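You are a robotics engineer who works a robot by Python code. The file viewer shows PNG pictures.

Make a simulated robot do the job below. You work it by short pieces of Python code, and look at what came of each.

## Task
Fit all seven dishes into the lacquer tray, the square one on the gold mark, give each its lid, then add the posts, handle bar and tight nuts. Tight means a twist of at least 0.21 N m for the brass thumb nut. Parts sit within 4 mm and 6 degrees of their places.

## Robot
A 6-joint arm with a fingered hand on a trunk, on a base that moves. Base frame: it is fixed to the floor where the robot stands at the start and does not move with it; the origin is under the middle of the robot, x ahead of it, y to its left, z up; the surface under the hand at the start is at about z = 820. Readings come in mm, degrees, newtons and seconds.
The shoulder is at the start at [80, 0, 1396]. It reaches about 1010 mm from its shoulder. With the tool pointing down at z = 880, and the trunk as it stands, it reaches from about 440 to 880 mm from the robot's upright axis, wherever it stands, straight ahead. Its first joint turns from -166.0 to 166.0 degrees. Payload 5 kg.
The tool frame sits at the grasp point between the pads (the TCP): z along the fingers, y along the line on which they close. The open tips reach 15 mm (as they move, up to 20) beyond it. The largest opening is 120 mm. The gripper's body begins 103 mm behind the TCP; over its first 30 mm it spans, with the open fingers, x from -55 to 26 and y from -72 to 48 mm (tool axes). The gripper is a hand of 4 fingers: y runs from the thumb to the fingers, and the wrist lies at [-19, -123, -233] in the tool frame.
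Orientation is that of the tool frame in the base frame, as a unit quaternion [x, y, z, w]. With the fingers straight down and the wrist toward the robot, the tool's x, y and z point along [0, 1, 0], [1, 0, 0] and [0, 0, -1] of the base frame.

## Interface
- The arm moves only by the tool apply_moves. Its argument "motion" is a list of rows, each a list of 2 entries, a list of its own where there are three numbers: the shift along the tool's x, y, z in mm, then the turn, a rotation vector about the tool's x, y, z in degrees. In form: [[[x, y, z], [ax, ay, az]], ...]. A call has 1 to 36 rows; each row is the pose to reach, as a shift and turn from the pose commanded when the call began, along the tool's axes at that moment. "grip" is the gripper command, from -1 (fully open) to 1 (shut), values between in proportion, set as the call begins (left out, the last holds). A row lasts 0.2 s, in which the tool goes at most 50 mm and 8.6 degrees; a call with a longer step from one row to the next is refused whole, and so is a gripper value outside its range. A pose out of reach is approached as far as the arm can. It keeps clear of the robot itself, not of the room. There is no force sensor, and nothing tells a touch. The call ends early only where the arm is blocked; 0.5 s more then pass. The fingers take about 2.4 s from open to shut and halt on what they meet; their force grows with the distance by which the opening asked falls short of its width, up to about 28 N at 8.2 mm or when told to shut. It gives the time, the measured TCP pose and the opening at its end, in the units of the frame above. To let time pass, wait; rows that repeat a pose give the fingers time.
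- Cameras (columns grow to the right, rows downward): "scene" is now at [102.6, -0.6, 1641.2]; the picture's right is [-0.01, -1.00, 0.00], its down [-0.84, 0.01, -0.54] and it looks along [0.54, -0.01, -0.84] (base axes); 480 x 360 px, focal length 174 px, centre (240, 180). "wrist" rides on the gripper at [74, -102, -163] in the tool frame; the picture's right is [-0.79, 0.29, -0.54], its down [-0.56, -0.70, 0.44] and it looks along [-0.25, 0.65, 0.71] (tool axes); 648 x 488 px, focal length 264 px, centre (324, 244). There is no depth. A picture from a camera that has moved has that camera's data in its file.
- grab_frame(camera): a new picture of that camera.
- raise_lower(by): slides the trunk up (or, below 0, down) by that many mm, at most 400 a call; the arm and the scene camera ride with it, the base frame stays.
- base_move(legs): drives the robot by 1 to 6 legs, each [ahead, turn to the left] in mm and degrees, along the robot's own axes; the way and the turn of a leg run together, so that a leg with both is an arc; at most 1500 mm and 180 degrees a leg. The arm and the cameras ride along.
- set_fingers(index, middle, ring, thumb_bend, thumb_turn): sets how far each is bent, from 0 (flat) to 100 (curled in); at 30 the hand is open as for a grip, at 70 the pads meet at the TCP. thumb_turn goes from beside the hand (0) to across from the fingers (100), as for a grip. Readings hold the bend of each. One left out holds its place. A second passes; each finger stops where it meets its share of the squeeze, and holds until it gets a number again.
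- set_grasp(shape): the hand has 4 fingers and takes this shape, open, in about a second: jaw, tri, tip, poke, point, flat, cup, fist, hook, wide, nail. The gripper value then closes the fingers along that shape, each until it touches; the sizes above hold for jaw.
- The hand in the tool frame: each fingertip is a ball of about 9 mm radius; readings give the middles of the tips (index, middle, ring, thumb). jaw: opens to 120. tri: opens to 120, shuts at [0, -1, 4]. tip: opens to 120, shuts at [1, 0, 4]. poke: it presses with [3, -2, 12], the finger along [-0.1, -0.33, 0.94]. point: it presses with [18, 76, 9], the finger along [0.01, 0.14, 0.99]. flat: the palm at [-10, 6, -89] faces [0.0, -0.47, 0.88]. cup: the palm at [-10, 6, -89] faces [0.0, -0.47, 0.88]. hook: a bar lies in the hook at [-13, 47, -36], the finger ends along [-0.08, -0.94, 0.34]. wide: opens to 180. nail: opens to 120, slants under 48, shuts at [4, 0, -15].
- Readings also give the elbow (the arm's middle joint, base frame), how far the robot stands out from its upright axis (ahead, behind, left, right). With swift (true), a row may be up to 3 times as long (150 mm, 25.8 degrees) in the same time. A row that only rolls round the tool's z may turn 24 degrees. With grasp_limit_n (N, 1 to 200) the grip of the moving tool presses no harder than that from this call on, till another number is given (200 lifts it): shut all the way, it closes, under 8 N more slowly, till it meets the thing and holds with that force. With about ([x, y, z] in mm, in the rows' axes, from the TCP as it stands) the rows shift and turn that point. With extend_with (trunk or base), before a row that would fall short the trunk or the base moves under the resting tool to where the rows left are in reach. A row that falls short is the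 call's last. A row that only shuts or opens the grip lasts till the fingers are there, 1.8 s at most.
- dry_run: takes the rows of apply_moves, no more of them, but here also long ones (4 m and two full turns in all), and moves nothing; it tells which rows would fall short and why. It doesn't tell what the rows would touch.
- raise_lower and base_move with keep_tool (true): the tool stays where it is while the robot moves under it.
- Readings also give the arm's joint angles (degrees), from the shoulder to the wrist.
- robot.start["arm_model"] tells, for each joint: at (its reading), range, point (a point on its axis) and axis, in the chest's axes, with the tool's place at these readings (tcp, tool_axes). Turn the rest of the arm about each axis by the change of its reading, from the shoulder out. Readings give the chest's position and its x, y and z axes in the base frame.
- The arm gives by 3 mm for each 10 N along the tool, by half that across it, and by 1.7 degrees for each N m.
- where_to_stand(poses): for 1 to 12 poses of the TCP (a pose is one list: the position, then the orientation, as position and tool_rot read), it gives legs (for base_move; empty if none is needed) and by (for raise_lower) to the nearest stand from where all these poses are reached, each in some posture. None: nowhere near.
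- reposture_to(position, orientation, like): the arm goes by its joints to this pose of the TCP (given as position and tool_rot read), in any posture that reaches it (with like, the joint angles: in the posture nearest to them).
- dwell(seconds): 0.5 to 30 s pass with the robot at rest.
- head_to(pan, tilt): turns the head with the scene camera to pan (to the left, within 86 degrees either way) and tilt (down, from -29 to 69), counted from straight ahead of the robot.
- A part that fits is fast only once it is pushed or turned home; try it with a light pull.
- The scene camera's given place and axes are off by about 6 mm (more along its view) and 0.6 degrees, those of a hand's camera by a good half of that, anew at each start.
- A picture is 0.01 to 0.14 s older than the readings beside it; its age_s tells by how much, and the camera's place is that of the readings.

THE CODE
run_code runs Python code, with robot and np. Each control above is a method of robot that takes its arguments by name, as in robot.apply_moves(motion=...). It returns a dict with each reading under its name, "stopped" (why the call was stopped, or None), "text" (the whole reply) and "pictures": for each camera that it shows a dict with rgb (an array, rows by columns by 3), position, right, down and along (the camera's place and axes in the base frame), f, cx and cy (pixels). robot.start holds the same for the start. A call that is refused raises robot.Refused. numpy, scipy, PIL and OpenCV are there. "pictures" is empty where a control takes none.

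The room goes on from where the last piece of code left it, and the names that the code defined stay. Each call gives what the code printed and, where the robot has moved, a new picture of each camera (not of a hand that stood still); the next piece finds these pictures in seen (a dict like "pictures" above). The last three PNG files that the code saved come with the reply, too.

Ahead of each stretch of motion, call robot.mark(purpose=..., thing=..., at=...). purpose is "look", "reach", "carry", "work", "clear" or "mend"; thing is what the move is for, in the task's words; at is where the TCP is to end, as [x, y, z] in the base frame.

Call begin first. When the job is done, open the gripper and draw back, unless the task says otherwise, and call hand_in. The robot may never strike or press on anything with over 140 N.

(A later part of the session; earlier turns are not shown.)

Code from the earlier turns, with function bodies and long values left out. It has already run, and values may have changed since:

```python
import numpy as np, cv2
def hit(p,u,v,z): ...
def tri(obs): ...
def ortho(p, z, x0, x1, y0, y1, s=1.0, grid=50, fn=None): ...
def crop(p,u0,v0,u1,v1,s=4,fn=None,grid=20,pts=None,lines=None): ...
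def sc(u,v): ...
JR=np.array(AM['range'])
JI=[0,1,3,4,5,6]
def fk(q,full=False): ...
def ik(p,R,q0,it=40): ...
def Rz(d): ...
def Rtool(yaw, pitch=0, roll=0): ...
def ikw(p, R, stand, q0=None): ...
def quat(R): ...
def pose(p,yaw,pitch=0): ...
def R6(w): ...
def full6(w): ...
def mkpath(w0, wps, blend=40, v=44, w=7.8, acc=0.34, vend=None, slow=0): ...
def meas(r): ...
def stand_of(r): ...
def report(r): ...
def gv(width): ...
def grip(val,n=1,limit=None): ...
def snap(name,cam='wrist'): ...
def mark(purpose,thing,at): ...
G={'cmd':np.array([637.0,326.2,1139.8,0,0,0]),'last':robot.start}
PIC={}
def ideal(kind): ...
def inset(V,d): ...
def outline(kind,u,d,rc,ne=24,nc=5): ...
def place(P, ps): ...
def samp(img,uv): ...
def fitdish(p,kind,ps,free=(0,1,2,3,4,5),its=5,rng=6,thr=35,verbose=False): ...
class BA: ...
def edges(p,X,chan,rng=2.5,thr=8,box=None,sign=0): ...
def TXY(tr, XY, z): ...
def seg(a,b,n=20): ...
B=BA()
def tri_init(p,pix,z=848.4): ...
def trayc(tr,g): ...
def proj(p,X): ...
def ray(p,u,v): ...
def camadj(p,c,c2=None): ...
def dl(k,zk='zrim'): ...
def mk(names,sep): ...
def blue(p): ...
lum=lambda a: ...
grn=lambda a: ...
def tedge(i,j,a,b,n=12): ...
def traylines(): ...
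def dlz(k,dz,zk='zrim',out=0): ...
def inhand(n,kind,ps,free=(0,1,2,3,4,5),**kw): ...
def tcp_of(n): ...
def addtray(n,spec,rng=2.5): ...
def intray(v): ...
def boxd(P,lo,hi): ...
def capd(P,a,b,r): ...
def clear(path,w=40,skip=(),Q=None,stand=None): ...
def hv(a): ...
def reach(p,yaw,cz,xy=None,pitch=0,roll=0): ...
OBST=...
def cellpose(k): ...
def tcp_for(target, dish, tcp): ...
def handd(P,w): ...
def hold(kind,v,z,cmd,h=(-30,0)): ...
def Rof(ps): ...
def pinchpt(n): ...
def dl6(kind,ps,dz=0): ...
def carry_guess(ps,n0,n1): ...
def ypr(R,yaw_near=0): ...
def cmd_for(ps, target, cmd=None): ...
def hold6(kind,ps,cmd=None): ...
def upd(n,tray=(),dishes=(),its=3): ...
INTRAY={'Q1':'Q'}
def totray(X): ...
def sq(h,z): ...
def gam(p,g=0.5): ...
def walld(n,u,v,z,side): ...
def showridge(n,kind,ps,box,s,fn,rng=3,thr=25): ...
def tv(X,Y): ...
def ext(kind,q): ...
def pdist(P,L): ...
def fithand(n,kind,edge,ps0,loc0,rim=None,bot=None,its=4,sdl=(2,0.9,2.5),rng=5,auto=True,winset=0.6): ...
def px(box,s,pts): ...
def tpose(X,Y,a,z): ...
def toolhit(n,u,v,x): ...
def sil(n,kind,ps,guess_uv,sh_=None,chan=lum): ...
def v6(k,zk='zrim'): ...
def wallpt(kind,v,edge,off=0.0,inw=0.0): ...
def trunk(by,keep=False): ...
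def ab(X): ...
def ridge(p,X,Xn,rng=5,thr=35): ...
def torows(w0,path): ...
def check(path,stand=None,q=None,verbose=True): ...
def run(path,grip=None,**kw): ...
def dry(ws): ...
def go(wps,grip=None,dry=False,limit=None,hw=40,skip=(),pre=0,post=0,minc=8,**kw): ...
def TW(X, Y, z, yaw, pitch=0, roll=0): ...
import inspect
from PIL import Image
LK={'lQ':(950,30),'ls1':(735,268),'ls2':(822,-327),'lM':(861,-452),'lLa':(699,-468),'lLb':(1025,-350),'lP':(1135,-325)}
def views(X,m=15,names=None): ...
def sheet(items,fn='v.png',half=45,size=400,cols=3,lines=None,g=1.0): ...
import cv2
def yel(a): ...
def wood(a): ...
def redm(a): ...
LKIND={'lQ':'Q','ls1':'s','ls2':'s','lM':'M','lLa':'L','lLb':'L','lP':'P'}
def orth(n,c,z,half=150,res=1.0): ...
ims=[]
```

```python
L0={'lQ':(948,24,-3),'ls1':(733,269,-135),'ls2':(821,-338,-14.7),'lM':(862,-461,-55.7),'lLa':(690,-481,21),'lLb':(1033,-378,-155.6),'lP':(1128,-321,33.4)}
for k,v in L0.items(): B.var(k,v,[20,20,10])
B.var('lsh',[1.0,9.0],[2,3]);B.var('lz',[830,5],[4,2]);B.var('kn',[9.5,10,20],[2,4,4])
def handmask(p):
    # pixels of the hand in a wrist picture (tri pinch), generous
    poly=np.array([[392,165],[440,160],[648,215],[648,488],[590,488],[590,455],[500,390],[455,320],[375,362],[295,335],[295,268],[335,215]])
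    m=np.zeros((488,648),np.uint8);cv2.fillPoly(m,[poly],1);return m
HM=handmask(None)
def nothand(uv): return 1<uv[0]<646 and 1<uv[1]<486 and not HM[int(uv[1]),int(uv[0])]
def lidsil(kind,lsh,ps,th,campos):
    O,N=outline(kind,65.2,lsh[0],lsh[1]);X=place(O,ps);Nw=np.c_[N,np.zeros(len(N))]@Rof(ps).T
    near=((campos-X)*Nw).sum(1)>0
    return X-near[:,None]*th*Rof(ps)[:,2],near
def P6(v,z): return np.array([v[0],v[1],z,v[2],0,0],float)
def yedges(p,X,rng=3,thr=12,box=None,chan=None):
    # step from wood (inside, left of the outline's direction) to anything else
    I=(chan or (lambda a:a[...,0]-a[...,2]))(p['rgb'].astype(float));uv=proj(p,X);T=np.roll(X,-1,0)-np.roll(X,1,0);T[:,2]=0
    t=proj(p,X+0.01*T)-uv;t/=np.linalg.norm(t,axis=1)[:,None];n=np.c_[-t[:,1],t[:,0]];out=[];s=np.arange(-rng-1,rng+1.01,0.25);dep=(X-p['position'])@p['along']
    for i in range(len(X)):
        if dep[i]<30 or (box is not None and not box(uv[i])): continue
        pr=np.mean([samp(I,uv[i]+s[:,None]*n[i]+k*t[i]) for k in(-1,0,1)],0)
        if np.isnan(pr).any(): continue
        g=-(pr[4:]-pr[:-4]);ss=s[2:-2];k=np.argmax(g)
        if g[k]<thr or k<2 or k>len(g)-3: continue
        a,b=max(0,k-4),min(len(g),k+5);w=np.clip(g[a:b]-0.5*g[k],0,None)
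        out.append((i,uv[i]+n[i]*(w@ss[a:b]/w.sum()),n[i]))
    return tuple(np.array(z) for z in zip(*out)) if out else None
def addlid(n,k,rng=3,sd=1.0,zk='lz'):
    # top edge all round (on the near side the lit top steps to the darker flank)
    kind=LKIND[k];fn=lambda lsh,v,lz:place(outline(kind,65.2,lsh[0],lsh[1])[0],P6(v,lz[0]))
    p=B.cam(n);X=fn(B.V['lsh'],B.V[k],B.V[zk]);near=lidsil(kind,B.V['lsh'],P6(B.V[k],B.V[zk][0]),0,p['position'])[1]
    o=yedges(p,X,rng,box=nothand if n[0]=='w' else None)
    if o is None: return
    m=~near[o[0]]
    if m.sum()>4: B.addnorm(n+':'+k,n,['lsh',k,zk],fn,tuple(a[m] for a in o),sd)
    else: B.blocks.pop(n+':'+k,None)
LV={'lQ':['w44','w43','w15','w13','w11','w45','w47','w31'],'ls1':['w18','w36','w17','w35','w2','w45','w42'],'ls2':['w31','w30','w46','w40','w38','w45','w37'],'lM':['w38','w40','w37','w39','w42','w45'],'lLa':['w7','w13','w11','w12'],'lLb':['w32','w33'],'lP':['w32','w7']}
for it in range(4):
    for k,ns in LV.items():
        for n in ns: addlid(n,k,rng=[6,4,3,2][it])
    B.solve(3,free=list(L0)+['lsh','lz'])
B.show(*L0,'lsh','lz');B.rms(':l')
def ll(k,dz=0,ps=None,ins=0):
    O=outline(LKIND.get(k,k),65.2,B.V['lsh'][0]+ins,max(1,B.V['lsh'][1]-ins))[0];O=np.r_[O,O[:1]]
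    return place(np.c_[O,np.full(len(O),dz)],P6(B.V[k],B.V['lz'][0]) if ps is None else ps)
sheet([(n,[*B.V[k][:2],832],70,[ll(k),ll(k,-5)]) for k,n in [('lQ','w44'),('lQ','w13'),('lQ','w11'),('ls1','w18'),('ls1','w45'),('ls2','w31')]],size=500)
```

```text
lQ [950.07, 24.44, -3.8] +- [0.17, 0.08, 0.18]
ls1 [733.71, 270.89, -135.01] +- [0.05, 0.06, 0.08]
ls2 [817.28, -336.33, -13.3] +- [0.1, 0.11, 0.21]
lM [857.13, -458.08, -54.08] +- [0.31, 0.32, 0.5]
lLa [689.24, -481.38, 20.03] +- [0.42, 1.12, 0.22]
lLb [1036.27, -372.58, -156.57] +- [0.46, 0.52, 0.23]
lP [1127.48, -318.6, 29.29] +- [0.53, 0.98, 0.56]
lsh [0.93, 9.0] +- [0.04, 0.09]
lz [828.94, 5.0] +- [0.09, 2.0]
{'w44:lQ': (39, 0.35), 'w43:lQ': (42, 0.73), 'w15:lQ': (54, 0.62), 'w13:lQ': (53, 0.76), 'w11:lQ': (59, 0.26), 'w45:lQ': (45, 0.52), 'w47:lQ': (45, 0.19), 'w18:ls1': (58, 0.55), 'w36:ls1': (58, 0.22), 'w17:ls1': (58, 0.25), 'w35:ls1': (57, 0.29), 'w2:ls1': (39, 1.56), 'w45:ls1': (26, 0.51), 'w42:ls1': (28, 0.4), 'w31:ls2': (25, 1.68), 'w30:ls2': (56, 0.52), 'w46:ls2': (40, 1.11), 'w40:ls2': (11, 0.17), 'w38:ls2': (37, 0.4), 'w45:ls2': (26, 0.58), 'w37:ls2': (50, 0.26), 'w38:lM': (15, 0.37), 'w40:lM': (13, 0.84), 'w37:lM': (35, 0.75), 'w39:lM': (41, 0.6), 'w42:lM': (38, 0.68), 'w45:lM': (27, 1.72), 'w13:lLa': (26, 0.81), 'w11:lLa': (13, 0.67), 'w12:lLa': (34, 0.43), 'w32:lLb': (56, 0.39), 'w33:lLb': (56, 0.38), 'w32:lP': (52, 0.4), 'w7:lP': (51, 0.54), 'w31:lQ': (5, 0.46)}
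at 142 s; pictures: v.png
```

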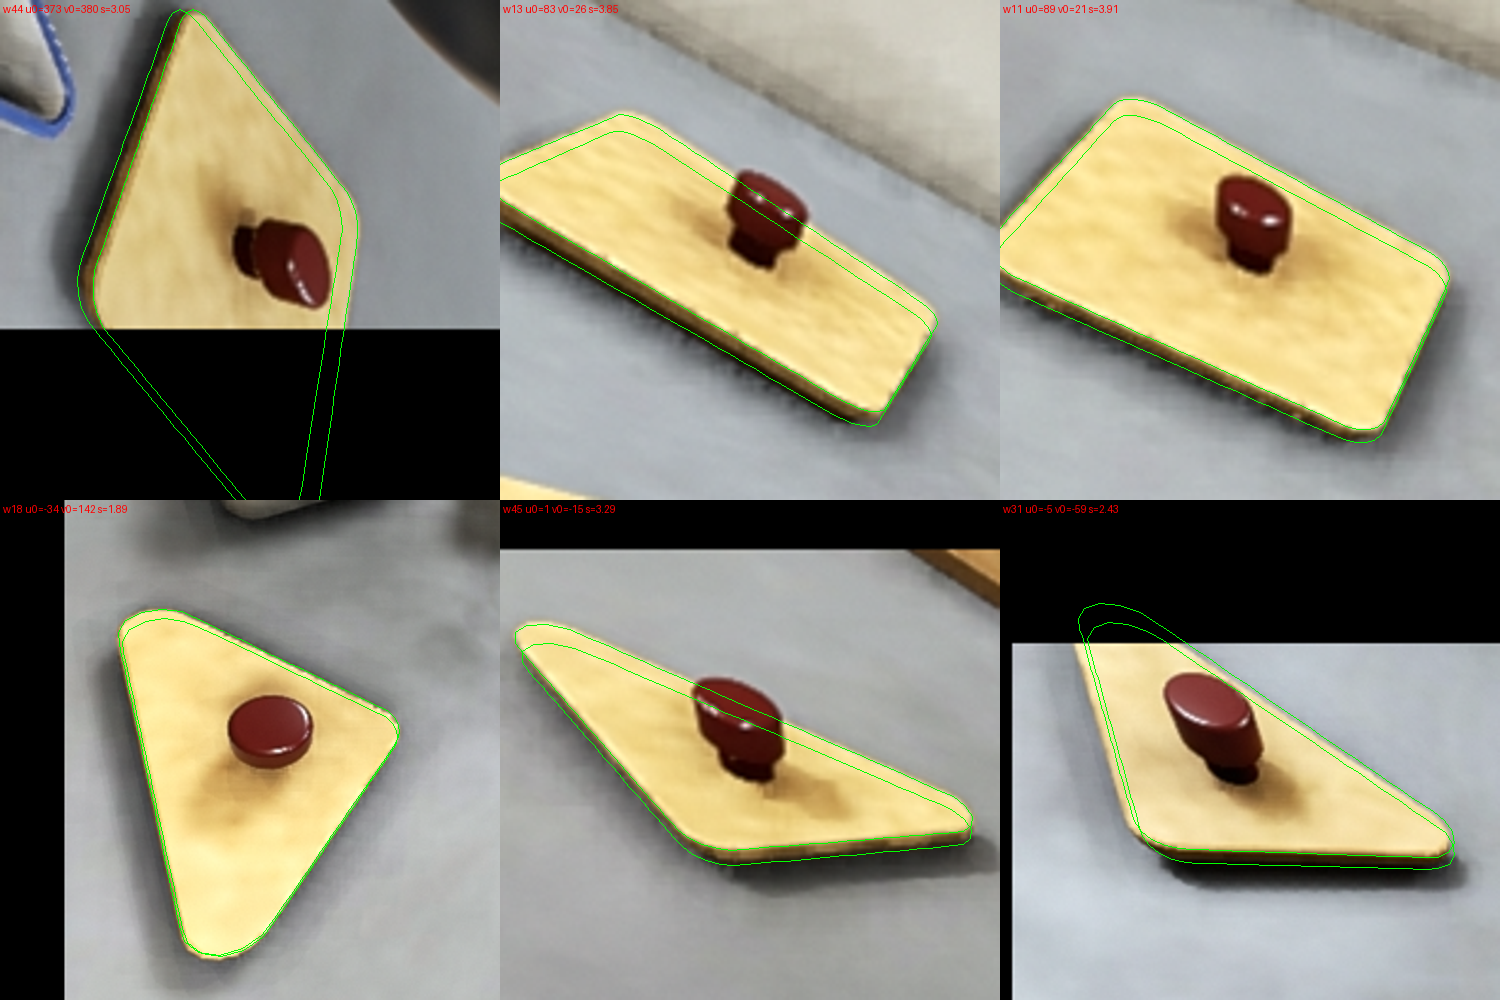

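```python
def circ(c,r,z,n=48,R=None):
    a=np.linspace(0,2*np.pi,n+1);P=np.c_[r*np.cos(a),r*np.sin(a),np.full(n+1,z)]
    return (P if R is None else P@R.T)+np.r_[c,0][:3]
def knobhull(p,c,kn,R=None,stem=False):
    return proj(p,np.r_[circ(c,kn[0]-0.7,kn[2],R=R),circ(c,kn[0],kn[2]-1.2,R=R),circ(c,kn[0],kn[1]+0.5,R=R)])
def knobobs(p,c,kn,R=None,rng=2.5,box=None):
    H=knobhull(p,c,kn,R);I=p['rgb'].astype(float)[...,1];out=[]
    dn=np.diff(proj(p,np.array([np.r_[c]+[0,0,15],np.r_[c]+[0,0,5]])),axis=0)[0];dn/=np.linalg.norm(dn)
    s=np.arange(-rng-1,rng+1.01,0.25)
    for a in np.arange(0,360,12):
        n=hv(a)
        if n@dn>0.75: continue
        q=H[np.argmax(H@n)]
        if box is not None and not box(q): continue
        pr=samp(I,q+s[:,None]*n)
        if np.isnan(pr).any(): continue
        g=pr[4:]-pr[:-4];k=np.argmax(g)
        if g[k]<20 or k<2 or k>len(g)-3: continue
        A,Bb=max(0,k-4),min(len(g),k+5);w=np.clip(g[A:Bb]-0.5*g[k],0,None)
        out.append((n,q@n+w@s[2:-2][A:Bb]/w.sum()))
    return tuple(np.array(z) for z in zip(*out)) if len(out)>4 else None
def addknob(n,k,rng=2.5,sd=0.8):
    B.var('k'+k,[0,0],[6,6]);P=PIC[n]
    cf=lambda v,ko,lz:place([ko],P6(v,lz[0]))[0]
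    o=knobobs(B.cam(n),cf(B.V[k],B.V['k'+k],B.V['lz']),B.V['kn'],rng=rng,box=nothand)
    if o is None: B.blocks.pop(n+':k'+k,None);return
    B.add(n+':k'+k,B.camkeys(n)+[k,'k'+k,'lz','kn'],lambda c,c2,v,ko,lz,kn:((knobhull(camadj(P,c,c2),cf(v,ko,lz),kn)@o[0].T).max(0)-o[1])/sd)
for it in range(4):
    for k,ns in LV.items():
        for n in ns:
            if (n,k)!=('w31','lQ'): addknob(n,k,rng=[5,3,2,2][it])
    B.solve(3,free=['k'+k for k in L0]+['kn'])
B.show(*['k'+k for k in L0],'kn');B.rms(':kl')
def kl(k,ps=None):
    ps=P6(B.V[k],B.V['lz'][0]) if ps is None else ps
    c=place([B.V['k'+k]],ps)[0];kn=B.V['kn'];R=Rof(ps);return [circ(c,kn[0],kn[2],R=R),circ(c,kn[0],kn[1],R=R),circ(c,6,0,R=R)]
sheet([(n,[*B.V[k][:2],840],22,kl(k)) for k,n in [('lQ','w44'),('lQ','w13'),('lQ','w11'),('ls1','w18'),('ls1','w45'),('ls2','w31')]],size=500,g=0.7)
```

```text
klQ [-0.56, -0.11] +- [0.12, 0.08]
kls1 [5.2, 0.06] +- [0.06, 0.06]
kls2 [4.99, 0.15] +- [0.13, 0.1]
klM [6.7, 0.54] +- [0.43, 0.12]
klLa [-0.0, 0.0] +- [6.0, 6.0]
klLb [10.29, 0.38] +- [0.35, 0.72]
klP [-0.74, 2.4] +- [0.49, 0.79]
kn [8.69, 10.04, 20.25] +- [0.05, 0.19, 0.1]
{'w44:klQ': (23, 0.82), 'w43:klQ': (23, 1.02), 'w15:klQ': (23, 0.62), 'w13:klQ': (23, 0.68), 'w11:klQ': (23, 0.3), 'w45:klQ': (23, 0.88), 'w47:klQ': (23, 0.61), 'w18:kls1': (21, 0.75), 'w36:kls1': (20, 0.47), 'w17:kls1': (23, 1.09), 'w35:kls1': (21, 0.84), 'w2:kls1': (10, 1.58), 'w45:kls1': (23, 0.23), 'w42:kls1': (23, 0.45), 'w31:kls2': (6, 1.79), 'w30:kls2': (23, 0.41), 'w46:kls2': (15, 1.62), 'w38:kls2': (16, 0.24), 'w45:kls2': (10, 1.13), 'w37:kls2': (23, 0.28), 'w38:klM': (24, 0.36), 'w37:klM': (23, 0.48), 'w39:klM': (23, 0.41), 'w42:klM': (23, 0.81), 'w45:klM': (6, 1.39), 'w32:klLb': (23, 0.55), 'w33:klLb': (23, 0.52), 'w32:klP': (23, 0.5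), 'w7:klP': (23, 0.66)}
at 142 s; pictures: v.png
```

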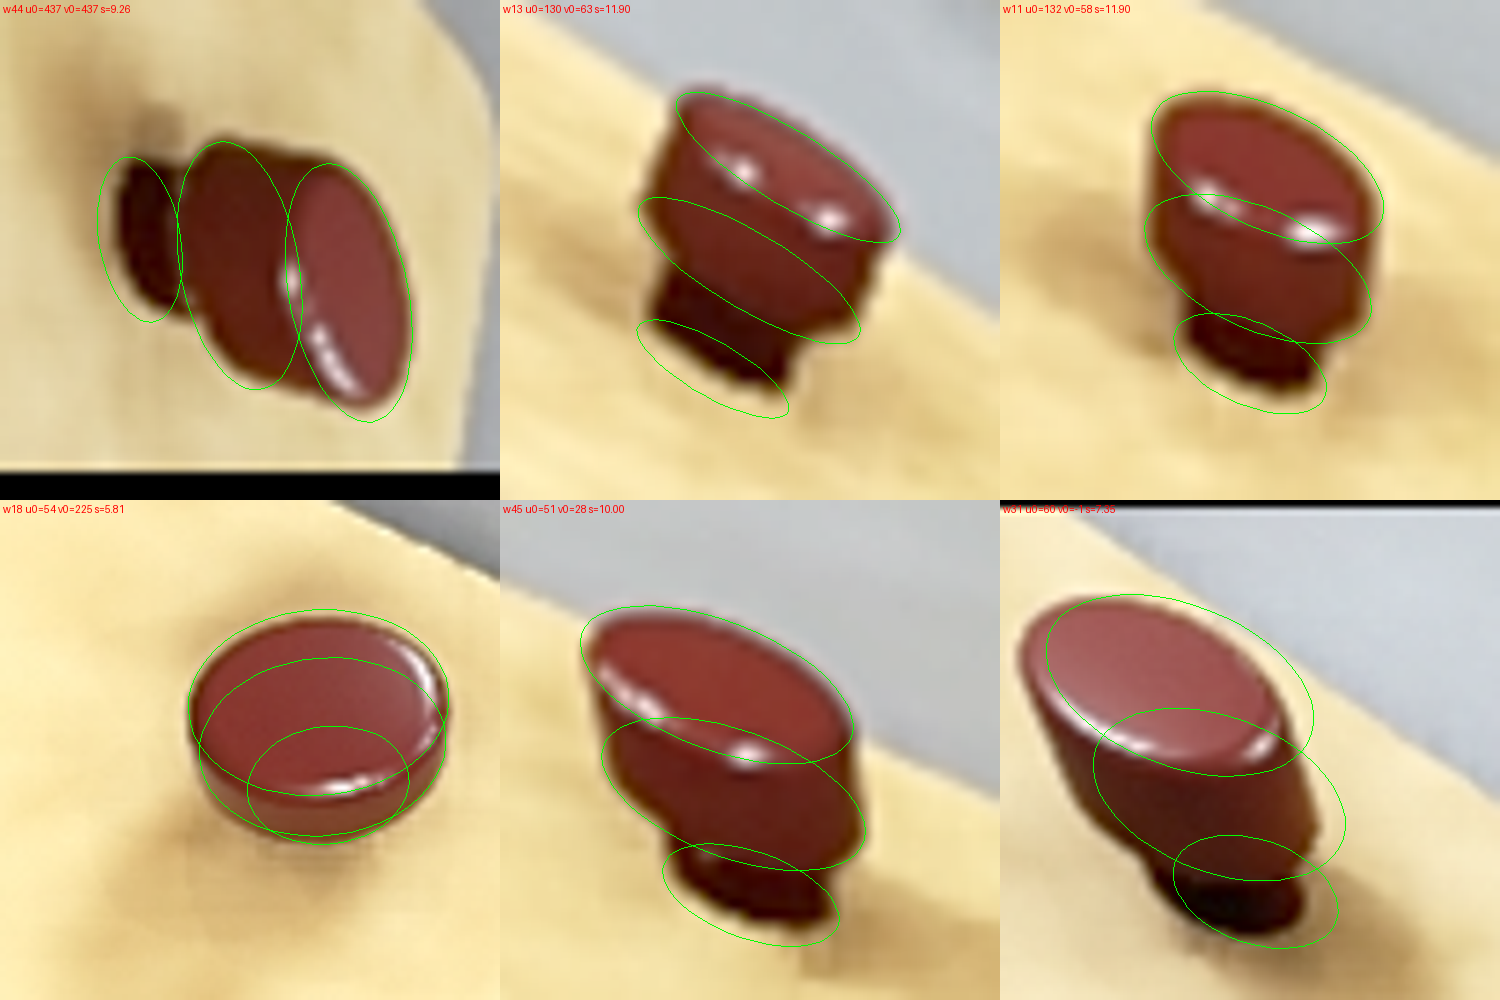

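```python
for k in L0:
    h={'s':1,'M':2**.5,'L':2}.get(LKIND[k],0)*65.2*(2**.5-1-1/3)
    B.V['k'+k]=np.array([h,0.]);B.pri['k'+k]=(np.array([h,0.]),np.array([0.05,0.05]))
for b in ['w31:ls2','w31:kls2','w45:lM','w45:klM','w46:kls2','w46:ls2','w2:kls1','w2:ls1']: B.blocks.pop(b,None)
B.solve(3)
B.show(*L0,'lsh','lz','kn','tray','cal_wrist')
c=place([[-46,-20]],P6(B.V['lQ'],823))[0];c2=place([[-44,44]],P6(B.V['lQ'],823))[0];c3=place([[-44,-44]],P6(B.V['lQ'],823))[0]
Ls=[ll('lQ'),ll('lQ',-5),ll('lQ',-9.5,ins=4)]
sheet([('w13',c3,22,[]),('w13',c2,22,[]),('w14',c3,22,[]),('w13',c3,22,Ls),('w13',c2,22,Ls),('w14',c3,22,Ls)],size=500,g=0.55)
```

```text
lQ [949.77, 24.3, -3.72] +- [0.46, 0.37, 0.19]
ls1 [733.82, 271.14, -134.95] +- [0.29, 0.3, 0.11]
ls2 [817.29, -336.5, -12.77] +- [0.53, 0.57, 0.24]
lM [857.91, -457.88, -54.72] +- [0.76, 0.95, 0.54]
lLa [688.7, -481.34, 19.95] +- [0.81, 1.89, 0.23]
lLb [1039.43, -375.16, -156.42] +- [1.47, 1.44, 0.24]
lP [1128.43, -318.34, 29.53] +- [1.66, 1.19, 0.48]
lsh [1.11, 8.88] +- [0.07, 0.1]
lz [829.5, 5.0] +- [0.94, 2.0]
kn [8.7, 9.63, 19.75] +- [0.05, 0.23, 0.13]
tray [617.88, -114.14, 21.62] +- [0.23, 0.26, 0.06]
cal_wrist [-2.02, 0.55, -1.01, -0.15, 0.16, -0.45, 0.0, -0.0] +- [0.48, 0.45, 0.71, 0.05, 0.05, 0.04, 0.0, 0.0]
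at 142 s; pictures: v.png
```

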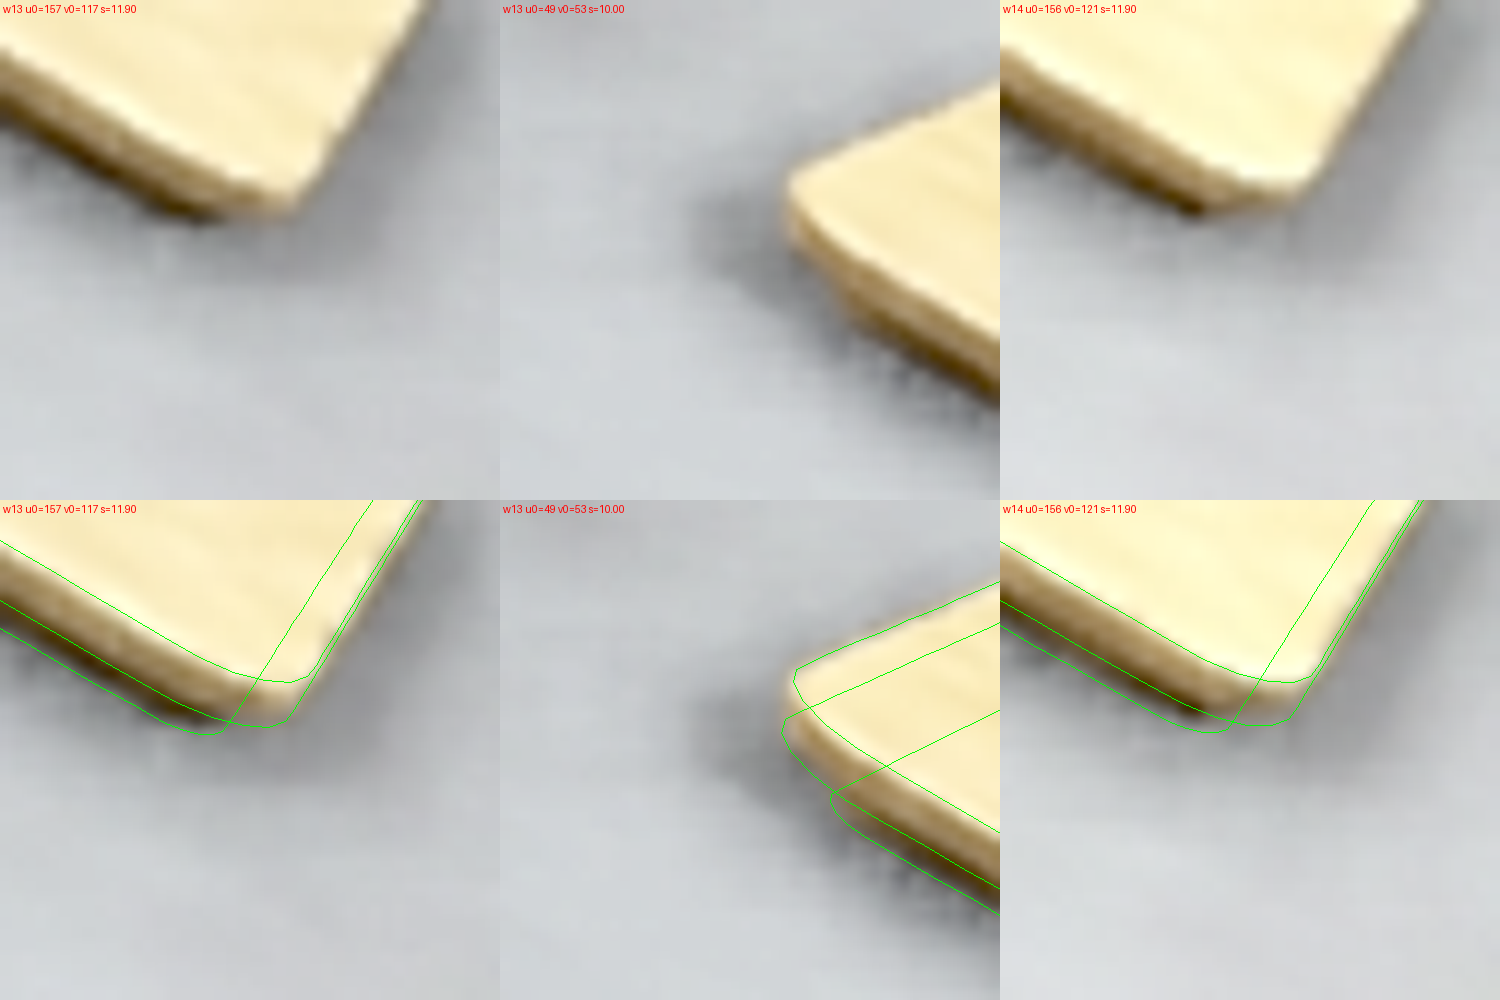

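```python
B.var('PA',tpose(-31.2,96.5,0,863.2)[[0,1,3]],[5,5,3]);INTRAY['PA']='P'
upd('w47',[(0,3,0.03,0.4)],['PA','sD'])
DISH={'lQ':'Q5','ls1':'sD','ls2':'sB','lM':'M4','lLa':'LA','lLb':'LB2','lP':'PA'}
def wrap(a): return (a+180)%360-180
def knob_at(k,v): return place([B.V['k'+k]],P6(v,0))[0,:2]
def dyaw(k):
    d=wrap(B.V[DISH[k]][2]-B.V[k][2])
    return (d+45)%90-45 if k=='lQ' else ((d+90)%180-90 if k=='lP' else d)
def ikq(w,st):
    sh=np.array(st[:2])+80*hv(st[2]);R=R6(w);wr=w[:3]+R@[-19,-165,-289]
    rad=np.degrees(np.arctan2(w[1]-sh[1],w[0]-sh[0]));q=np.array([-wrap(rad-st[2]),30,0,90,0,-80,0.])
    p0=np.r_[sh+600*hv(rad),w[2]];dy=wrap(w[3]-rad)
    for t in np.linspace(0,1,8): q,e=ikw(p0+(w[:3]-p0)*t,Rtool(rad+dy*t,w[4]*t,w[5]*t),st,q)
    return q,e
def feas(w,st,hw=30,skip=()):
    w=full6(w);q,e=ikq(w,st);el=409*np.sin(np.radians(-q[1]))*np.cos(np.radians(q[0]))
    c=clear([w],hw,skip,[q],st);cm=min([v[0] for v in c.values()]+[80])
    jm=np.min(np.minimum(q-JR[:,0],JR[:,1]-q)[JI])
    return dict(e=round(float(e),1),el=round(float(el)),c=cm,jm=round(float(jm)),q=q.round(0).astype(int).tolist())
st=stand_of(G['last']);print(st,JR.tolist())
for k in L0:
    a=knob_at(k,B.V[k]);b=knob_at(k,B.V[DISH[k]]);d=dyaw(k);print(k,a.round(0),b.round(0),round(d,1))
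    for y in range(-120,91,15):
        f1=feas([*a,848.5,y],st);f2=feas([*b,889,y+d],st)
        if max(f1['e'],f2['e'])<1 and max(f1['el'],f2['el'])<100 and f2['c']>5: print('   ',y,round(y+d),f1,f2)
```

```text
{'w47:lQ': (45, 0.14), 'w47:klQ': (23, 0.42), 'w47:e03_0.03': (11, 0.63), 'w47:PA': (76, 0.86), 'w47:sD': (42, 0.57)}
noise [-0.15  0.86  0.    0.11  0.01  0.29] tcp [725.  -39.8 869.3] cal [-2.04  0.59 -1.03 -0.14  0.16 -0.44] z [849.2] [863.1] tray [ 617.9 -114.1   21.6]
PA [-33.6  96.3   1.2] want [-32.6  97.6   0. ]
sD [ -0.5  40.9 179.6] want [  0.   43.4 180. ]
(270.7, -108.3, np.float64(-43.92626040957587), 1415.9) [[-164.0, 164.0], [-66.0, 124.0], [0.0, 0.0], [2.0, 147.0], [-164.0, 164.0], [-115.0, 115.0], [-172.0, 172.0]]
lQ [950.  24.] [ 643. -177.] -20.9
    -45 -66 {'e': 0.0, 'el': -69, 'c': 59, 'jm': 31, 'q': [-71, 31, 0, 65, -35, -84, 72]} {'e': 0.0, 'el': 43, 'c': 36, 'jm': 7, 'q': [-64, -14, 0, 129, -39, -108, 71]}
    -30 -51 {'e': 0.0, 'el': -66, 'c': 57, 'jm': 38, 'q': [-69, 26, 0, 73, -30, -77, 56]} {'e': 0.0, 'el': 62, 'c': 31, 'jm': 14, 'q': [-62, -19, 0, 133, -34, -97, 59]}
    -15 -36 {'e': 0.0, 'el': -66, 'c': 63, 'jm': 44, 'q': [-66, 23, 0, 77, -23, -71, 39]} {'e': 0.0, 'el': 87, 'c': 26, 'jm': 12, 'q': [-56, -22, 0, 135, -27, -87, 43]}
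    75 54 {'e': 0.0, 'el': -155, 'c': 80, 'jm': 36, 'q': [-50, 36, 0, 56, 35, -79, -72]} {'e': 0.0, 'el': 71, 'c': 16, 'jm': 10, 'q': [-18, -11, 0, 126, 38, -105, -66]}
ls1 [730. 267.] [ 651. -101.] -23.9
    -30 -54 {'e': 0.0, 'el': 40, 'c': 61, 'jm': 18, 'q': [-103, 26, 0, 73, -37, -97, 84]} {'e': 0.0, 'el': 19, 'c': 65, 'jm': 7, 'q': [-77, -12, 0, 127, -39, -108, 71]}
    -15 -39 {'e': 0.0, 'el': 30, 'c': 50, 'jm': 26, 'q': [-102, 21, 0, 80, -35, -89, 69]} {'e': 0.0, 'el': 31, 'c': 55, 'jm': 16, 'q': [-74, -16, 0, 131, -35, -98, 59]}
    0 -24 {'e': 0.0, 'el': 21, 'c': 39, 'jm': 33, 'q': [-100, 17, 0, 86, -30, -82, 54]} {'e': 0.0, 'el': 50, 'c': 41, 'jm': 13, 'q': [-69, -20, 0, 134, -27, -88, 44]}
    15 -9 {'e': 0.0, 'el': 12, 'c': 26, 'jm': 40, 'q': [-97, 14, 0, 90, -22, -75, 38]} {'e': 0.0, 'el': 75, 'c': 46, 'jm': 12, 'q': [-62, -23, 0, 135, -16, -79, 25]}
    30 6 {'e': 0.0, 'el': 5, 'c': 14, 'jm': 45, 'q': [-93, 13, 0, 93, -12, -70, 20]} {'e': 0.0, 'el': 97, 'c': 66, 'jm': 11, 'q': [-53, -23, 0, 136, -2, -76, 2]}
    75 51 {'e': 0.0, 'el': -16, 'c': 5, 'jm': 41, 'q': [-82, 17, 0, 87, 22, -74, -37]} {'e': 0.0, 'el': 80, 'c': 75, 'jm': 18, 'q': [-34, -14, 0, 129, 32, -94, -52]}
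    90 66 {'e': 0.0, 'el': -25, 'c': 12, 'jm': 36, 'q': [-80, 21, 0, 81, 30, -79, -53]} {'e': 0.0, 'el': 54, 'c': 65, 'jm': 12, 'q': [-33, -9, 0, 125, 37, -103, -64]}
ls2 [ 823. -338.] [ 595. -233.] 125.3
    -75 50 {'e': 0.0, 'el': -59, 'c': 29, 'jm': 25, 'q': [-36, 10, 0, 96, -34, -90, 62]} {'e': 0.0, 'el': 92, 'c': 20, 'jm': 4, 'q': [-3, -13, 0, 129, 40, -111, -75]}
lM [ 862. -464.] [ 738. -165.] 31.5
    -105 -73 {'e': 0.0, 'el': -180, 'c': 27, 'jm': 21, 'q': [-26, 29, 0, 68, -37, -94, 84]} {'e': 0.0, 'el': -5, 'c': 34, 'jm': 4, 'q': [-61, 2, 0, 114, -40, -111, 74]}
    -90 -58 {'e': 0.0, 'el': -153, 'c': 19, 'jm': 28, 'q': [-25, 24, 0, 76, -35, -87, 69]} {'e': 0.0, 'el': 10, 'c': 39, 'jm': 13, 'q': [-60, -3, 0, 119, -36, -102, 62]}
    -75 -43 {'e': 0.0, 'el': -131, 'c': 18, 'jm': 35, 'q': [-23, 20, 0, 82, -30, -80, 53]} {'e': 0.0, 'el': 26, 'c': 49, 'jm': 22, 'q': [-57, -7, 0, 123, -30, -93, 48]}
    -60 -28 {'e': 0.0, 'el': -116, 'c': 26, 'jm': 42, 'q': [-20, 18, 0, 86, -22, -73, 37]} {'e': 0.0, 'el': 41, 'c': 52, 'jm': 22, 'q': [-52, -9, 0, 125, -21, -85, 32]}
    -45 -13 {'e': 0.0, 'el': -109, 'c': 40, 'jm': 46, 'q': [-16, 16, 0, 88, -11, -69, 18]} {'e': 0.0, 'el': 53, 'c': 47, 'jm': 21, 'q': [-46, -11, 0, 126, -9, -80, 14]}
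    -30 2 {'e': 0.0, 'el': -111, 'c': 58, 'jm': 48, 'q': [-12, 16, 0, 88, 1, -67, -2]} {'e': 0.0, 'el': 57, 'c': 34, 'jm': 21, 'q': [-39, -10, 0, 126, 4, -79, -6]}
    -15 17 {'e': 0.0, 'el': -123, 'c': 76, 'jm': 46, 'q': [-9, 18, 0, 86, 13, -69, -21]} {'e': 0.0, 'el': 49, 'c': 24, 'jm': 23, 'q': [-33, -8, 0, 124, 16, -82, -24]}
    0 32 {'e': 0.0, 'el': -144, 'c': 80, 'jm': 42, 'q': [-6, 21, 0, 81, 23, -73, -39]} {'e': 0.0, 'el': 31, 'c': 20, 'jm': 26, 'q': [-29, -5, 0, 121, 26, -89, -40]}
    15 47 {'e': 0.0, 'el': -171, 'c': 80, 'jm': 37, 'q': [-4, 25, 0, 75, 30, -78, -55]} {'e': 0.0, 'el': 6, 'c': 19, 'jm': 19, 'q': [-27, -1, 0, 117, 33, -96, -54]}
    30 62 {'e': 0.0, 'el': -203, 'c': 80, 'jm': 31, 'q': [-3, 30, 0, 67, 35, -84, -71]} {'e': 0.0, 'el': -22, 'c': 25, 'jm': 11, 'q': [-26, 3, 0, 112, 38, -104, -66]}
    45 77 {'e': 0.0, 'el': -239, 'c': 80, 'jm': 26, 'q': [-3, 36, 0, 56, 37, -89, -86]} {'e': 0.0, 'el': -49, 'c': 36, 'jm': 4, 'q': [-26, 8, 0, 107, 40, -111, -78]}
lLa [ 699. -478.] [ 547. -143.] 1.8
    -60 -58 {'e': 0.0, 'el': 8, 'c': 55, 'jm': 37, 'q': [-7, -1, 0, 110, -14, -75, 23]} {'e': 0.0, 'el': 20, 'c': 49, 'jm': 4, 'q': [-84, -27, 0, 138, -40, -111, 83]}
    -45 -43 {'e': 0.0, 'el': 11, 'c': 51, 'jm': 37, 'q': [-2, -2, 0, 110, -2, -72, 3]} {'e': 0.0, 'el': 31, 'c': 58, 'jm': 6, 'q': [-82, -33, 0, 141, -37, -99, 72]}
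    -30 -28 {'e': 0.0, 'el': 2, 'c': 71, 'jm': 38, 'q': [3, 0, 0, 109, 10, -73, -16]} {'e': 0.0, 'el': 64, 'c': 80, 'jm': 4, 'q': [-75, -38, 0, 143, -31, -85, 57]}
lLb [1030. -380.] [591. -43.] 87.9
    -75 13 {'e': 0.0, 'el': -250, 'c': 80, 'jm': 30, 'q': [-35, 48, 0, 32, -36, -68, 76]} {'e': 0.0, 'el': 67, 'c': 53, 'jm': 8, 'q': [-71, -30, 0, 139, -9, -74, 14]}
    -60 28 {'e': 0.0, 'el': -225, 'c': 73, 'jm': 44, 'q': [-33, 41, 0, 46, -30, -65, 57]} {'e': 0.0, 'el': 99, 'c': 54, 'jm': 8, 'q': [-60, -29, 0, 139, 8, -74, -12]}
    -15 73 {'e': 0.0, 'el': -220, 'c': 50, 'jm': 53, 'q': [-25, 36, 0, 55, 3, -55, -5]} {'e': 0.0, 'el': 85, 'c': 28, 'jm': 15, 'q': [-43, -17, 0, 131, 36, -100, -62]}
    0 88 {'e': 0.0, 'el': -238, 'c': 65, 'jm': 49, 'q': [-22, 39, 0, 51, 16, -56, -27]} {'e': 0.0, 'el': 61, 'c': 24, 'jm': 6, 'q': [-43, -12, 0, 127, 40, -109, -73]}
lP [1129. -319.] [695. -47.] -6.7
at 142 s; pictures: none, as the robot has not moved
```

```python
z0=np.zeros(7);p,R,pts,axs=fk(z0,True);print(pts.round(1),axs.round(3),p.round(1),R.round(3),sep='\n')
for i in range(6): print((R.T@(pts[i]-p)).round(1),(R.T@axs[i]).round(3))
print(OBST)
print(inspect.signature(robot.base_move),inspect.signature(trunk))
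```

```text
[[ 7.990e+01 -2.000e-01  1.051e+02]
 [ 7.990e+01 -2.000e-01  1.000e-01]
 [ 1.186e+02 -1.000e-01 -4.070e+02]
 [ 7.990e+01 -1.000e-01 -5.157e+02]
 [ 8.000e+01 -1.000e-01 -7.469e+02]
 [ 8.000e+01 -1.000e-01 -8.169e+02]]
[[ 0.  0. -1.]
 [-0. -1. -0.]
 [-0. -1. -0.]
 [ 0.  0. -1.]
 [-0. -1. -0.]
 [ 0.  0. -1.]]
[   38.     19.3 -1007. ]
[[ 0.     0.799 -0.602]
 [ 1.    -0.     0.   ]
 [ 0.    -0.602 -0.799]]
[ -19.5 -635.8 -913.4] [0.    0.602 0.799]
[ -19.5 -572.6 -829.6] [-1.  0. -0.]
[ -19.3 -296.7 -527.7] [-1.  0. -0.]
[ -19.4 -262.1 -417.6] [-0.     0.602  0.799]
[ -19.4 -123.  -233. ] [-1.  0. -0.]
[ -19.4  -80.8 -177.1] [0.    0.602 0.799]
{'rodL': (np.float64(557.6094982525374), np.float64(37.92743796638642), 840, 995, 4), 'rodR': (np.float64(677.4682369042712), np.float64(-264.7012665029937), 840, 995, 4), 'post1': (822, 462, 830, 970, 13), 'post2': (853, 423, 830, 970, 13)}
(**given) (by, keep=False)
at 142 s; pictures: none, as the robot has not moved
```

```python
_p0,_R0,_pts,_axs=fk(np.zeros(7),True);W0=_R0.T@(_pts[4]-_p0);SH=_pts[1].copy()
E1=(_pts[2]-SH)[[0,2]];E2=(_pts[4]-_pts[2])[[0,2]];l1,l2=np.linalg.norm(E1),np.linalg.norm(E2)
a1=np.arctan2(E1[0],-E1[1]);a2=np.arctan2(E2[0],-E2[1])
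def Ry_(a): c,s=np.cos(a),np.sin(a);return np.array([[c,0,s],[0,1,0],[-s,0,c]])
def Rz_(a): c,s=np.cos(a),np.sin(a);return np.array([[c,-s,0],[s,c,0],[0,0,1]])
def aik(w,st,R=None):
    R=R6(w) if R is None else R;Rb=Rz_(np.radians(st[2]));o=np.array([st[0],st[1],st[3]])
    W=Rb.T@(w[:3]+R@W0-o)-SH;Rl=Rb.T@R;ph=np.arctan2(W[1],W[0]);r=np.hypot(W[0],W[1]);D=np.hypot(r,W[2])
    over=D-(l1+l2);Dc=min(D,l1+l2-1e-6);th=np.arctan2(r,-W[2])
    al=np.arccos(np.clip((l1*l1+Dc*Dc-l2*l2)/(2*l1*Dc),-1,1));be=np.arccos(np.clip((l2*l2+Dc*Dc-l1*l1)/(2*l2*Dc),-1,1))
    q2=th-al-a1;q24=th+be-a2;M=(Rz_(ph)@Ry_(-q24)).T@Rl@_R0.T
    # M = Rz(-q4) Ry(-q5) Rz(-q6), q5<0
    b=np.arccos(np.clip(M[2,2],-1,1));a=np.arctan2(M[1,2],M[0,2]);c=np.arctan2(M[2,1],-M[2,0])
    q=np.degrees([-ph,q2,0,q24-q2,-a,-b,-c]);elb=Rb@(SH+Rz_(ph)@np.array([l1*np.sin(th-al),0,-l1*np.cos(th-al)]))+o
    return q,over,elb,w[:3]+R@W0
w=full6([643,-177,889,-51]);print(aik(w,st)[0].round(1),ikq(w,st)[0].round(1))
def handc(w,hw=30,skip=(),arm=None):
    R=R6(w);best=99
    for k,(x,y,z0,z1,r) in OBST.items():
        if k in skip or np.hypot(x-w[0],y-w[1])>420: continue
        P=seg([x,y,z0],[x,y,z1],12)
        best=min(best,min(handd((P-w[:3])@R,hw).values())-r)
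    return best
def marg(w,st,skip=()):
    q,over,elb,W=aik(w,st);el=409*np.sin(np.radians(-q[1]))*np.cos(np.radians(q[0]))
    jm=np.min(np.minimum(q-JR[:,0],JR[:,1]-q)[JI]);c=99
    for k,(x,y,z0,z1,r) in OBST.items():
        c=min(c,capd(np.array([[x,y,z1]]),elb,W,55)[0]-r)
    return dict(over=over,el=el,jm=jm,arm=c,ez=elb[2],q=q)
JOB={}
for k in L0:
    a=knob_at(k,B.V[k]);b=knob_at(k,B.V[DISH[k]]);d=dyaw(k);JOB[k]=[]
    for y in range(-135,106,7):
        w1=full6([*a,848.5,y]);w2=full6([*b,889,y+d]);JOB[k].append((y,w1,w2,min(handc(w1),handc(w2))))
def score(k,st,lift=True):
    best=(-99,None)
    for y,w1,w2,hc in JOB[k]:
        s=(hc-10)/20
        if s<=best[0]: continue
        for w in (w2,w1):
            m=marg(w,st);s=min(s,(-m['over']-8)/20,(93-m['el'])/25,(m['jm']-3)/12,(m['arm']-10)/25,(m['ez']-950)/30)
            if s<=best[0]: break
        if s>best[0]: best=(round(s,2),y)
    return best
print({k:score(k,st) for k in L0})
import time;t0=time.time();res=[]
for x in (170,210,250):
  for y in (-260,-180,-100):
    for h in (-70,-44,-10,22):
      for z in (1340,1416,1490):
        s={k:score(k,(x,y,h,z)) for k in ['lP','lLb','ls2','lLa','lM']};res.append((min(v[0] for v in s.values()),(x,y,h,z),s))
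res.sort(key=lambda r:-r[0]);print(time.time()-t0)
for r in res[:12]: print(r)
```

```text
[-61.5 -18.5   0.  132.8 -34.4 -97.3  58.8] [-61.4 -18.5   0.  132.8 -34.4 -97.3  58.8]
{'lQ': (np.float64(0.93), -30), 'ls1': (np.float64(1.1), -16), 'ls2': (np.float64(-0.04), -72), 'lM': (np.float64(1.46), -37), 'lLa': (np.float64(0.34), -51), 'lLb': (np.float64(0.67), -9), 'lP': (np.float64(-1.24), -23)}
3.8343775272369385
(np.float64(-0.58), (250, -180, -44, 1340), {'lP': (np.float64(-0.43), -23), 'lLb': (np.float64(-0.43), -65), 'ls2': (np.float64(-0.47), -86), 'lLa': (np.float64(-0.58), -23), 'lM': (np.float64(-0.06), 40)})
(np.float64(-0.58), (250, -180, -10, 1340), {'lP': (np.float64(-0.5), -37), 'lLb': (np.float64(-0.28), -93), 'ls2': (np.float64(-0.46), -93), 'lLa': (np.float64(-0.58), -44), 'lM': (np.float64(-0.27), 33)})
(np.float64(-0.58), (250, -180, 22, 1340), {'lP': (np.float64(-0.58), -37), 'lLb': (np.float64(-0.51), -30), 'ls2': (np.float64(-0.39), -107), 'lLa': (np.float64(-0.36), 47), 'lM': (np.float64(-0.26), 26)})
(np.float64(-0.61), (250, -260, -44, 1340), {'lP': (np.float64(-0.16), -16), 'lLb': (np.float64(-0.33), 19), 'ls2': (np.float64(-0.61), -58), 'lLa': (np.float64(-0.26), 54), 'lM': (np.float64(0.06), 47)})
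(np.float64(-0.61), (250, -260, -10, 1416), {'lP': (np.float64(-0.61), -9), 'lLb': (np.float64(0.83), -72), 'ls2': (np.float64(-0.1), -51), 'lLa': (np.float64(0.53), -23), 'lM': (np.float64(1.73), -51)})
(np.float64(-0.62), (250, -260, -10, 1340), {'lP': (np.float64(-0.37), -23), 'lLb': (np.float64(-0.48), -58), 'ls2': (np.float64(-0.58), -58), 'lLa': (np.float64(-0.62), -9), 'lM': (np.float64(-0.17), 47)})
(np.float64(-0.66), (250, -100, -10, 1340), {'lP': (np.float64(-0.6), -9), 'lLb': (np.float64(-0.51), -23), 'ls2': (np.float64(-0.45), -114), 'lLa': (np.float64(-0.66), 47), 'lM': (np.float64(-0.26), 26)})
(np.float64(-0.77), (250, -100, -44, 1340), {'lP': (np.float64(-0.77), -23), 'lLb': (np.float64(-0.28), -51), 'ls2': (np.float64(-0.46), -107), 'lLa': (np.float64(-0.47), -51), 'lM': (np.float64(-0.15), 26)})
(np.float64(-0.85), (250, -260, 22, 1340), {'lP': (np.float64(-0.44), -30), 'lLb': (np.float64(-0.43), -86), 'ls2': (np.float64(-0.39), -86), 'lLa': (np.float64(-0.85), -44), 'lM': (np.float64(-0.18), 40)})
(np.float64(-0.95), (210, -260, -10, 1340), {'lP': (np.float64(-0.95), -9), 'lLb': (np.float64(-0.41), 12), 'ls2': (np.float64(-0.51), -86), 'lLa': (np.float64(-0.48), 61), 'lM': (np.float64(0.09), 40)})
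(np.float64(-0.96), (250, -260, 22, 1416), {'lP': (np.float64(-0.96), -16), 'lLb': (np.float64(0.69), -2), 'ls2': (np.float64(0.39), -72), 'lLa': (np.float64(-0.75), 82), 'lM': (np.float64(1.41), -51)})
(np.float64(-0.98), (250, -180, -10, 1416), {'lP': (np.float64(-0.98), -16), 'lLb': (np.float64(0.36), -2), 'ls2': (np.float64(-0.09), -72), 'lLa': (np.float64(-0.26), -58), 'lM': (np.float64(1.09), -51)})
at 142 s; pictures: none, as the robot has not moved
```

```python
t0=time.time();res=[]
for x in (230,270,310):
  for y in (-340,-280,-220,-160,-108):
    for h in (-44,-10,22,50):
        s={}
        for k in ['lP','lLb','ls2','lLa','lM']:
            s[k]=max((float(score(k,(x,y,h,z))[0]),z) for z in (1320,1370,1416,1490,1555))
        res.append((min(v[0] for v in s.values()),(x,y,h),s))
res.sort(key=lambda r:-r[0]);print(time.time()-t0)
for r in res[:14]: print(r)
for z in (1290,1320,1370,1416,1490,1555): print(z,{k:(float(s[0]),s[1]) for k in L0 for s in [score(k,(*st[:3],z))]})
```

```text
11.26541256904602
(0.69, (310, -280, -44), {'lP': (1.14, 1416), 'lLb': (1.97, 1490), 'ls2': (0.69, 1555), 'lLa': (2.17, 1555), 'lM': (2.1, 1555)})
(0.66, (310, -340, -44), {'lP': (1.01, 1416), 'lLb': (1.91, 1490), 'ls2': (0.66, 1555), 'lLa': (2.17, 1555), 'lM': (2.1, 1555)})
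(0.64, (310, -280, 50), {'lP': (0.64, 1416), 'lLb': (0.77, 1490), 'ls2': (0.7, 1555), 'lLa': (0.7, 1555), 'lM': (1.6, 1555)})
(0.42, (310, -220, 50), {'lP': (0.42, 1370), 'lLb': (0.64, 1490), 'ls2': (0.86, 1555), 'lLa': (2.08, 1555), 'lM': (1.35, 1555)})
(0.37, (310, -160, 50), {'lP': (0.37, 1370), 'lLb': (0.83, 1490), 'ls2': (0.79, 1555), 'lLa': (2.01, 1555), 'lM': (1.56, 1555)})
(0.35, (270, -280, -44), {'lP': (0.35, 1370), 'lLb': (1.41, 1490), 'ls2': (0.69, 1555), 'lLa': (2.33, 1555), 'lM': (2.1, 1555)})
(0.3, (270, -220, -44), {'lP': (0.3, 1370), 'lLb': (1.29, 1490), 'ls2': (0.45, 1555), 'lLa': (2.18, 1555), 'lM': (2.1, 1555)})
(0.26, (270, -220, -10), {'lP': (0.39, 1370), 'lLb': (0.64, 1416), 'ls2': (0.26, 1555), 'lLa': (1.06, 1555), 'lM': (1.87, 1555)})
(0.23, (270, -340, 22), {'lP': (0.49, 1370), 'lLb': (0.9, 1490), 'ls2': (0.23, 1555), 'lLa': (0.48, 1555), 'lM': (2.1, 1555)})
(0.19, (270, -340, -44), {'lP': (0.19, 1370), 'lLb': (1.81, 1416), 'ls2': (0.68, 1555), 'lLa': (2.63, 1555), 'lM': (2.1, 1555)})
(0.16, (310, -340, -10), {'lP': (1.46, 1416), 'lLb': (2.06, 1490), 'ls2': (0.16, 1555), 'lLa': (0.8, 1555), 'lM': (2.1, 1555)})
(0.16, (310, -108, -44), {'lP': (0.52, 1370), 'lLb': (0.47, 1490), 'ls2': (0.16, 1555), 'lLa': (2.07, 1555), 'lM': (1.77, 1555)})
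(0.14, (310, -160, -10), {'lP': (1.03, 1416), 'lLb': (0.33, 1416), 'ls2': (0.14, 1555), 'lLa': (0.52, 1555), 'lM': (1.23, 1555)})
(0.09, (310, -160, -44), {'lP': (0.88, 1416), 'lLb': (1.33, 1490), 'ls2': (0.09, 1555), 'lLa': (1.83, 1555), 'lM': (2.03, 1555)})
1290 {'lQ': (-1.94, 103), 'ls1': (-2.07, 103), 'ls2': (-1.92, -135), 'lM': (-1.3, 47), 'lLa': (-1.78, -9), 'lLb': (-1.98, -72), 'lP': (-1.78, -58)}
1320 {'lQ': (-0.99, 12), 'ls1': (-1.1, 26), 'ls2': (-1.07, -107), 'lM': (-0.74, 40), 'lLa': (-1.06, 54), 'lLb': (-0.74, -79), 'lP': (-1.1, -51)}
1370 {'lQ': (0.46, 61), 'ls1': (0.49, -16), 'ls2': (-0.15, -86), 'lM': (0.51, 19), 'lLa': (-0.22, -51), 'lLb': (0.26, -16), 'lP': (-0.29, -23)}
1416 {'lQ': (0.93, -30), 'ls1': (1.1, -16), 'ls2': (-0.04, -72), 'lM': (1.46, -37), 'lLa': (0.34, -51), 'lLb': (0.67, -9), 'lP': (-1.24, -23)}
1490 {'lQ': (1.28, -44), 'ls1': (2.01, -16), 'ls2': (0.21, -65), 'lM': (1.65, -79), 'lLa': (1.33, -51), 'lLb': (0.18, -9), 'lP': (-2.99, -23)}
1555 {'lQ': (0.62, -30), 'ls1': (1.86, -9), 'ls2': (0.7, -58), 'lM': (2.02, -72), 'lLa': (2.1, -44), 'lLb': (-1.46, -23), 'lP': (-4.74, -23)}
at 142 s; pictures: none, as the robot has not moved
```

```python
for d in (0,60,100):
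    for z in (1450,1490,1520,1555):
        s_=(*(np.array(st[:2])+d*hv(st[2])),st[2],z)
        print(d,z,{k:(float(s[0]),s[1]) for k in L0 for s in [score(k,s_)]})
```

```text
0 1450 {'lQ': (1.2, -37), 'ls1': (1.51, -16), 'ls2': (0.03, -65), 'lM': (1.38, -51), 'lLa': (0.79, -51), 'lLb': (0.71, -2), 'lP': (-2.01, -23)}
0 1490 {'lQ': (1.28, -44), 'ls1': (2.01, -16), 'ls2': (0.21, -65), 'lM': (1.65, -79), 'lLa': (1.33, -51), 'lLb': (0.18, -9), 'lP': (-2.99, -23)}
0 1520 {'lQ': (1.2, -37), 'ls1': (2.3, -16), 'ls2': (0.5, -58), 'lM': (2.02, -72), 'lLa': (1.76, -51), 'lLb': (-0.5, -16), 'lP': (-3.77, -23)}
0 1555 {'lQ': (0.62, -30), 'ls1': (1.86, -9), 'ls2': (0.7, -58), 'lM': (2.02, -72), 'lLa': (2.1, -44), 'lLb': (-1.46, -23), 'lP': (-4.74, -23)}
60 1450 {'lQ': (1.07, -30), 'ls1': (1.29, -9), 'ls2': (-0.71, -44), 'lM': (1.2, -51), 'lLa': (0.63, -37), 'lLb': (0.79, -79), 'lP': (0.17, -16)}
60 1490 {'lQ': (1.09, -37), 'ls1': (1.81, -9), 'ls2': (-0.49, -44), 'lM': (1.44, -58), 'lLa': (1.05, -23), 'lLb': (1.26, -58), 'lP': (-0.87, -16)}
60 1520 {'lQ': (1.2, -37), 'ls1': (1.8, 19), 'ls2': (-0.17, -37), 'lM': (1.85, -79), 'lLa': (1.43, -16), 'lLb': (1.06, -51), 'lP': (-1.69, -16)}
60 1555 {'lQ': (1.07, -30), 'ls1': (1.84, 19), 'ls2': (-0.01, -30), 'lM': (2.02, -72), 'lLa': (1.85, -16), 'lLb': (0.25, -44), 'lP': (-2.71, -16)}
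100 1450 {'lQ': (0.99, -23), 'ls1': (1.13, -2), 'ls2': (-1.07, -30), 'lM': (1.35, -51), 'lLa': (0.42, -9), 'lLb': (1.02, -93), 'lP': (1.52, -9)}
100 1490 {'lQ': (1.02, -30), 'ls1': (1.53, -2), 'ls2': (-0.84, -23), 'lM': (1.6, -58), 'lLa': (0.94, -2), 'lLb': (1.35, -79), 'lP': (0.48, -16)}
100 1520 {'lQ': (1.07, -30), 'ls1': (1.86, 19), 'ls2': (-0.57, -23), 'lM': (1.85, -65), 'lLa': (1.36, 5), 'lLb': (1.69, -44), 'lP': (-0.37, -16)}
100 1555 {'lQ': (1.18, -37), 'ls1': (2.33, 26), 'ls2': (-0.36, -16), 'lM': (2.1, -65), 'lLa': (1.52, 5), 'lLb': (1.69, -37), 'lP': (-1.42, -16)}
at 142 s; pictures: none, as the robot has not moved
```

```python
mark('clear','parallelogram dish',[724,-40,969])
trunk(100)
print(G['cmd'],stand_of(G['last']))
a=knob_at('lQ',B.V['lQ']);w=full6([a[0]-1.5,a[1]-1.5,848.5,-35])
path=go([w+[0,0,55,0,0,0],w],dry=True,blend=45,vend=14,slow=22)
print(path.round(0))
```

```text
t 143.8 pos [723.5 -41.3 970.3] err [1.1 0.3 1.1] roterr [-0.35  0.29  0.12] w 14.6 q [-57.4, -10.9, 0.0, 123.2, 3.0, -75.0, -5.7] chest [271.3, -109.8, 1516.0] stopped None
[ 7.22424748e+02 -4.16398786e+01  9.69210400e+02  1.91025388e+01
  8.23576052e-01 -5.72806726e-01] (271.3, -109.8, np.float64(-43.92626040957587), 1516.0)
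rows 12 ik err 0.0 qmin [-69. -10.   0.  50. -36. -74.  -3.] qmax [-58.  30.   0. 122.   2. -64.  72.] maxstep 11.9
clear {} every row is in reach
[[730. -40. 967.  17.   1.  -1.]
 [747. -35. 962.  13.   1.  -1.]
 [773. -27. 954.   7.   1.  -0.]
 [804. -18. 945.  -0.   1.  -0.]
 [834. -10. 937.  -8.   0.  -0.]
 [865.  -1. 928. -15.   0.  -0.]
 [895.   8. 919. -22.   0.  -0.]
 [926.  16. 910. -30.   0.  -0.]
 [946.  22. 889. -35.   0.  -0.]
 [948.  23. 870. -35.   0.   0.]
 [948.  23. 857. -35.   0.   0.]
 [948.  23. 848. -35.   0.   0.]]
at 144 s; pictures: scene, wrist
```

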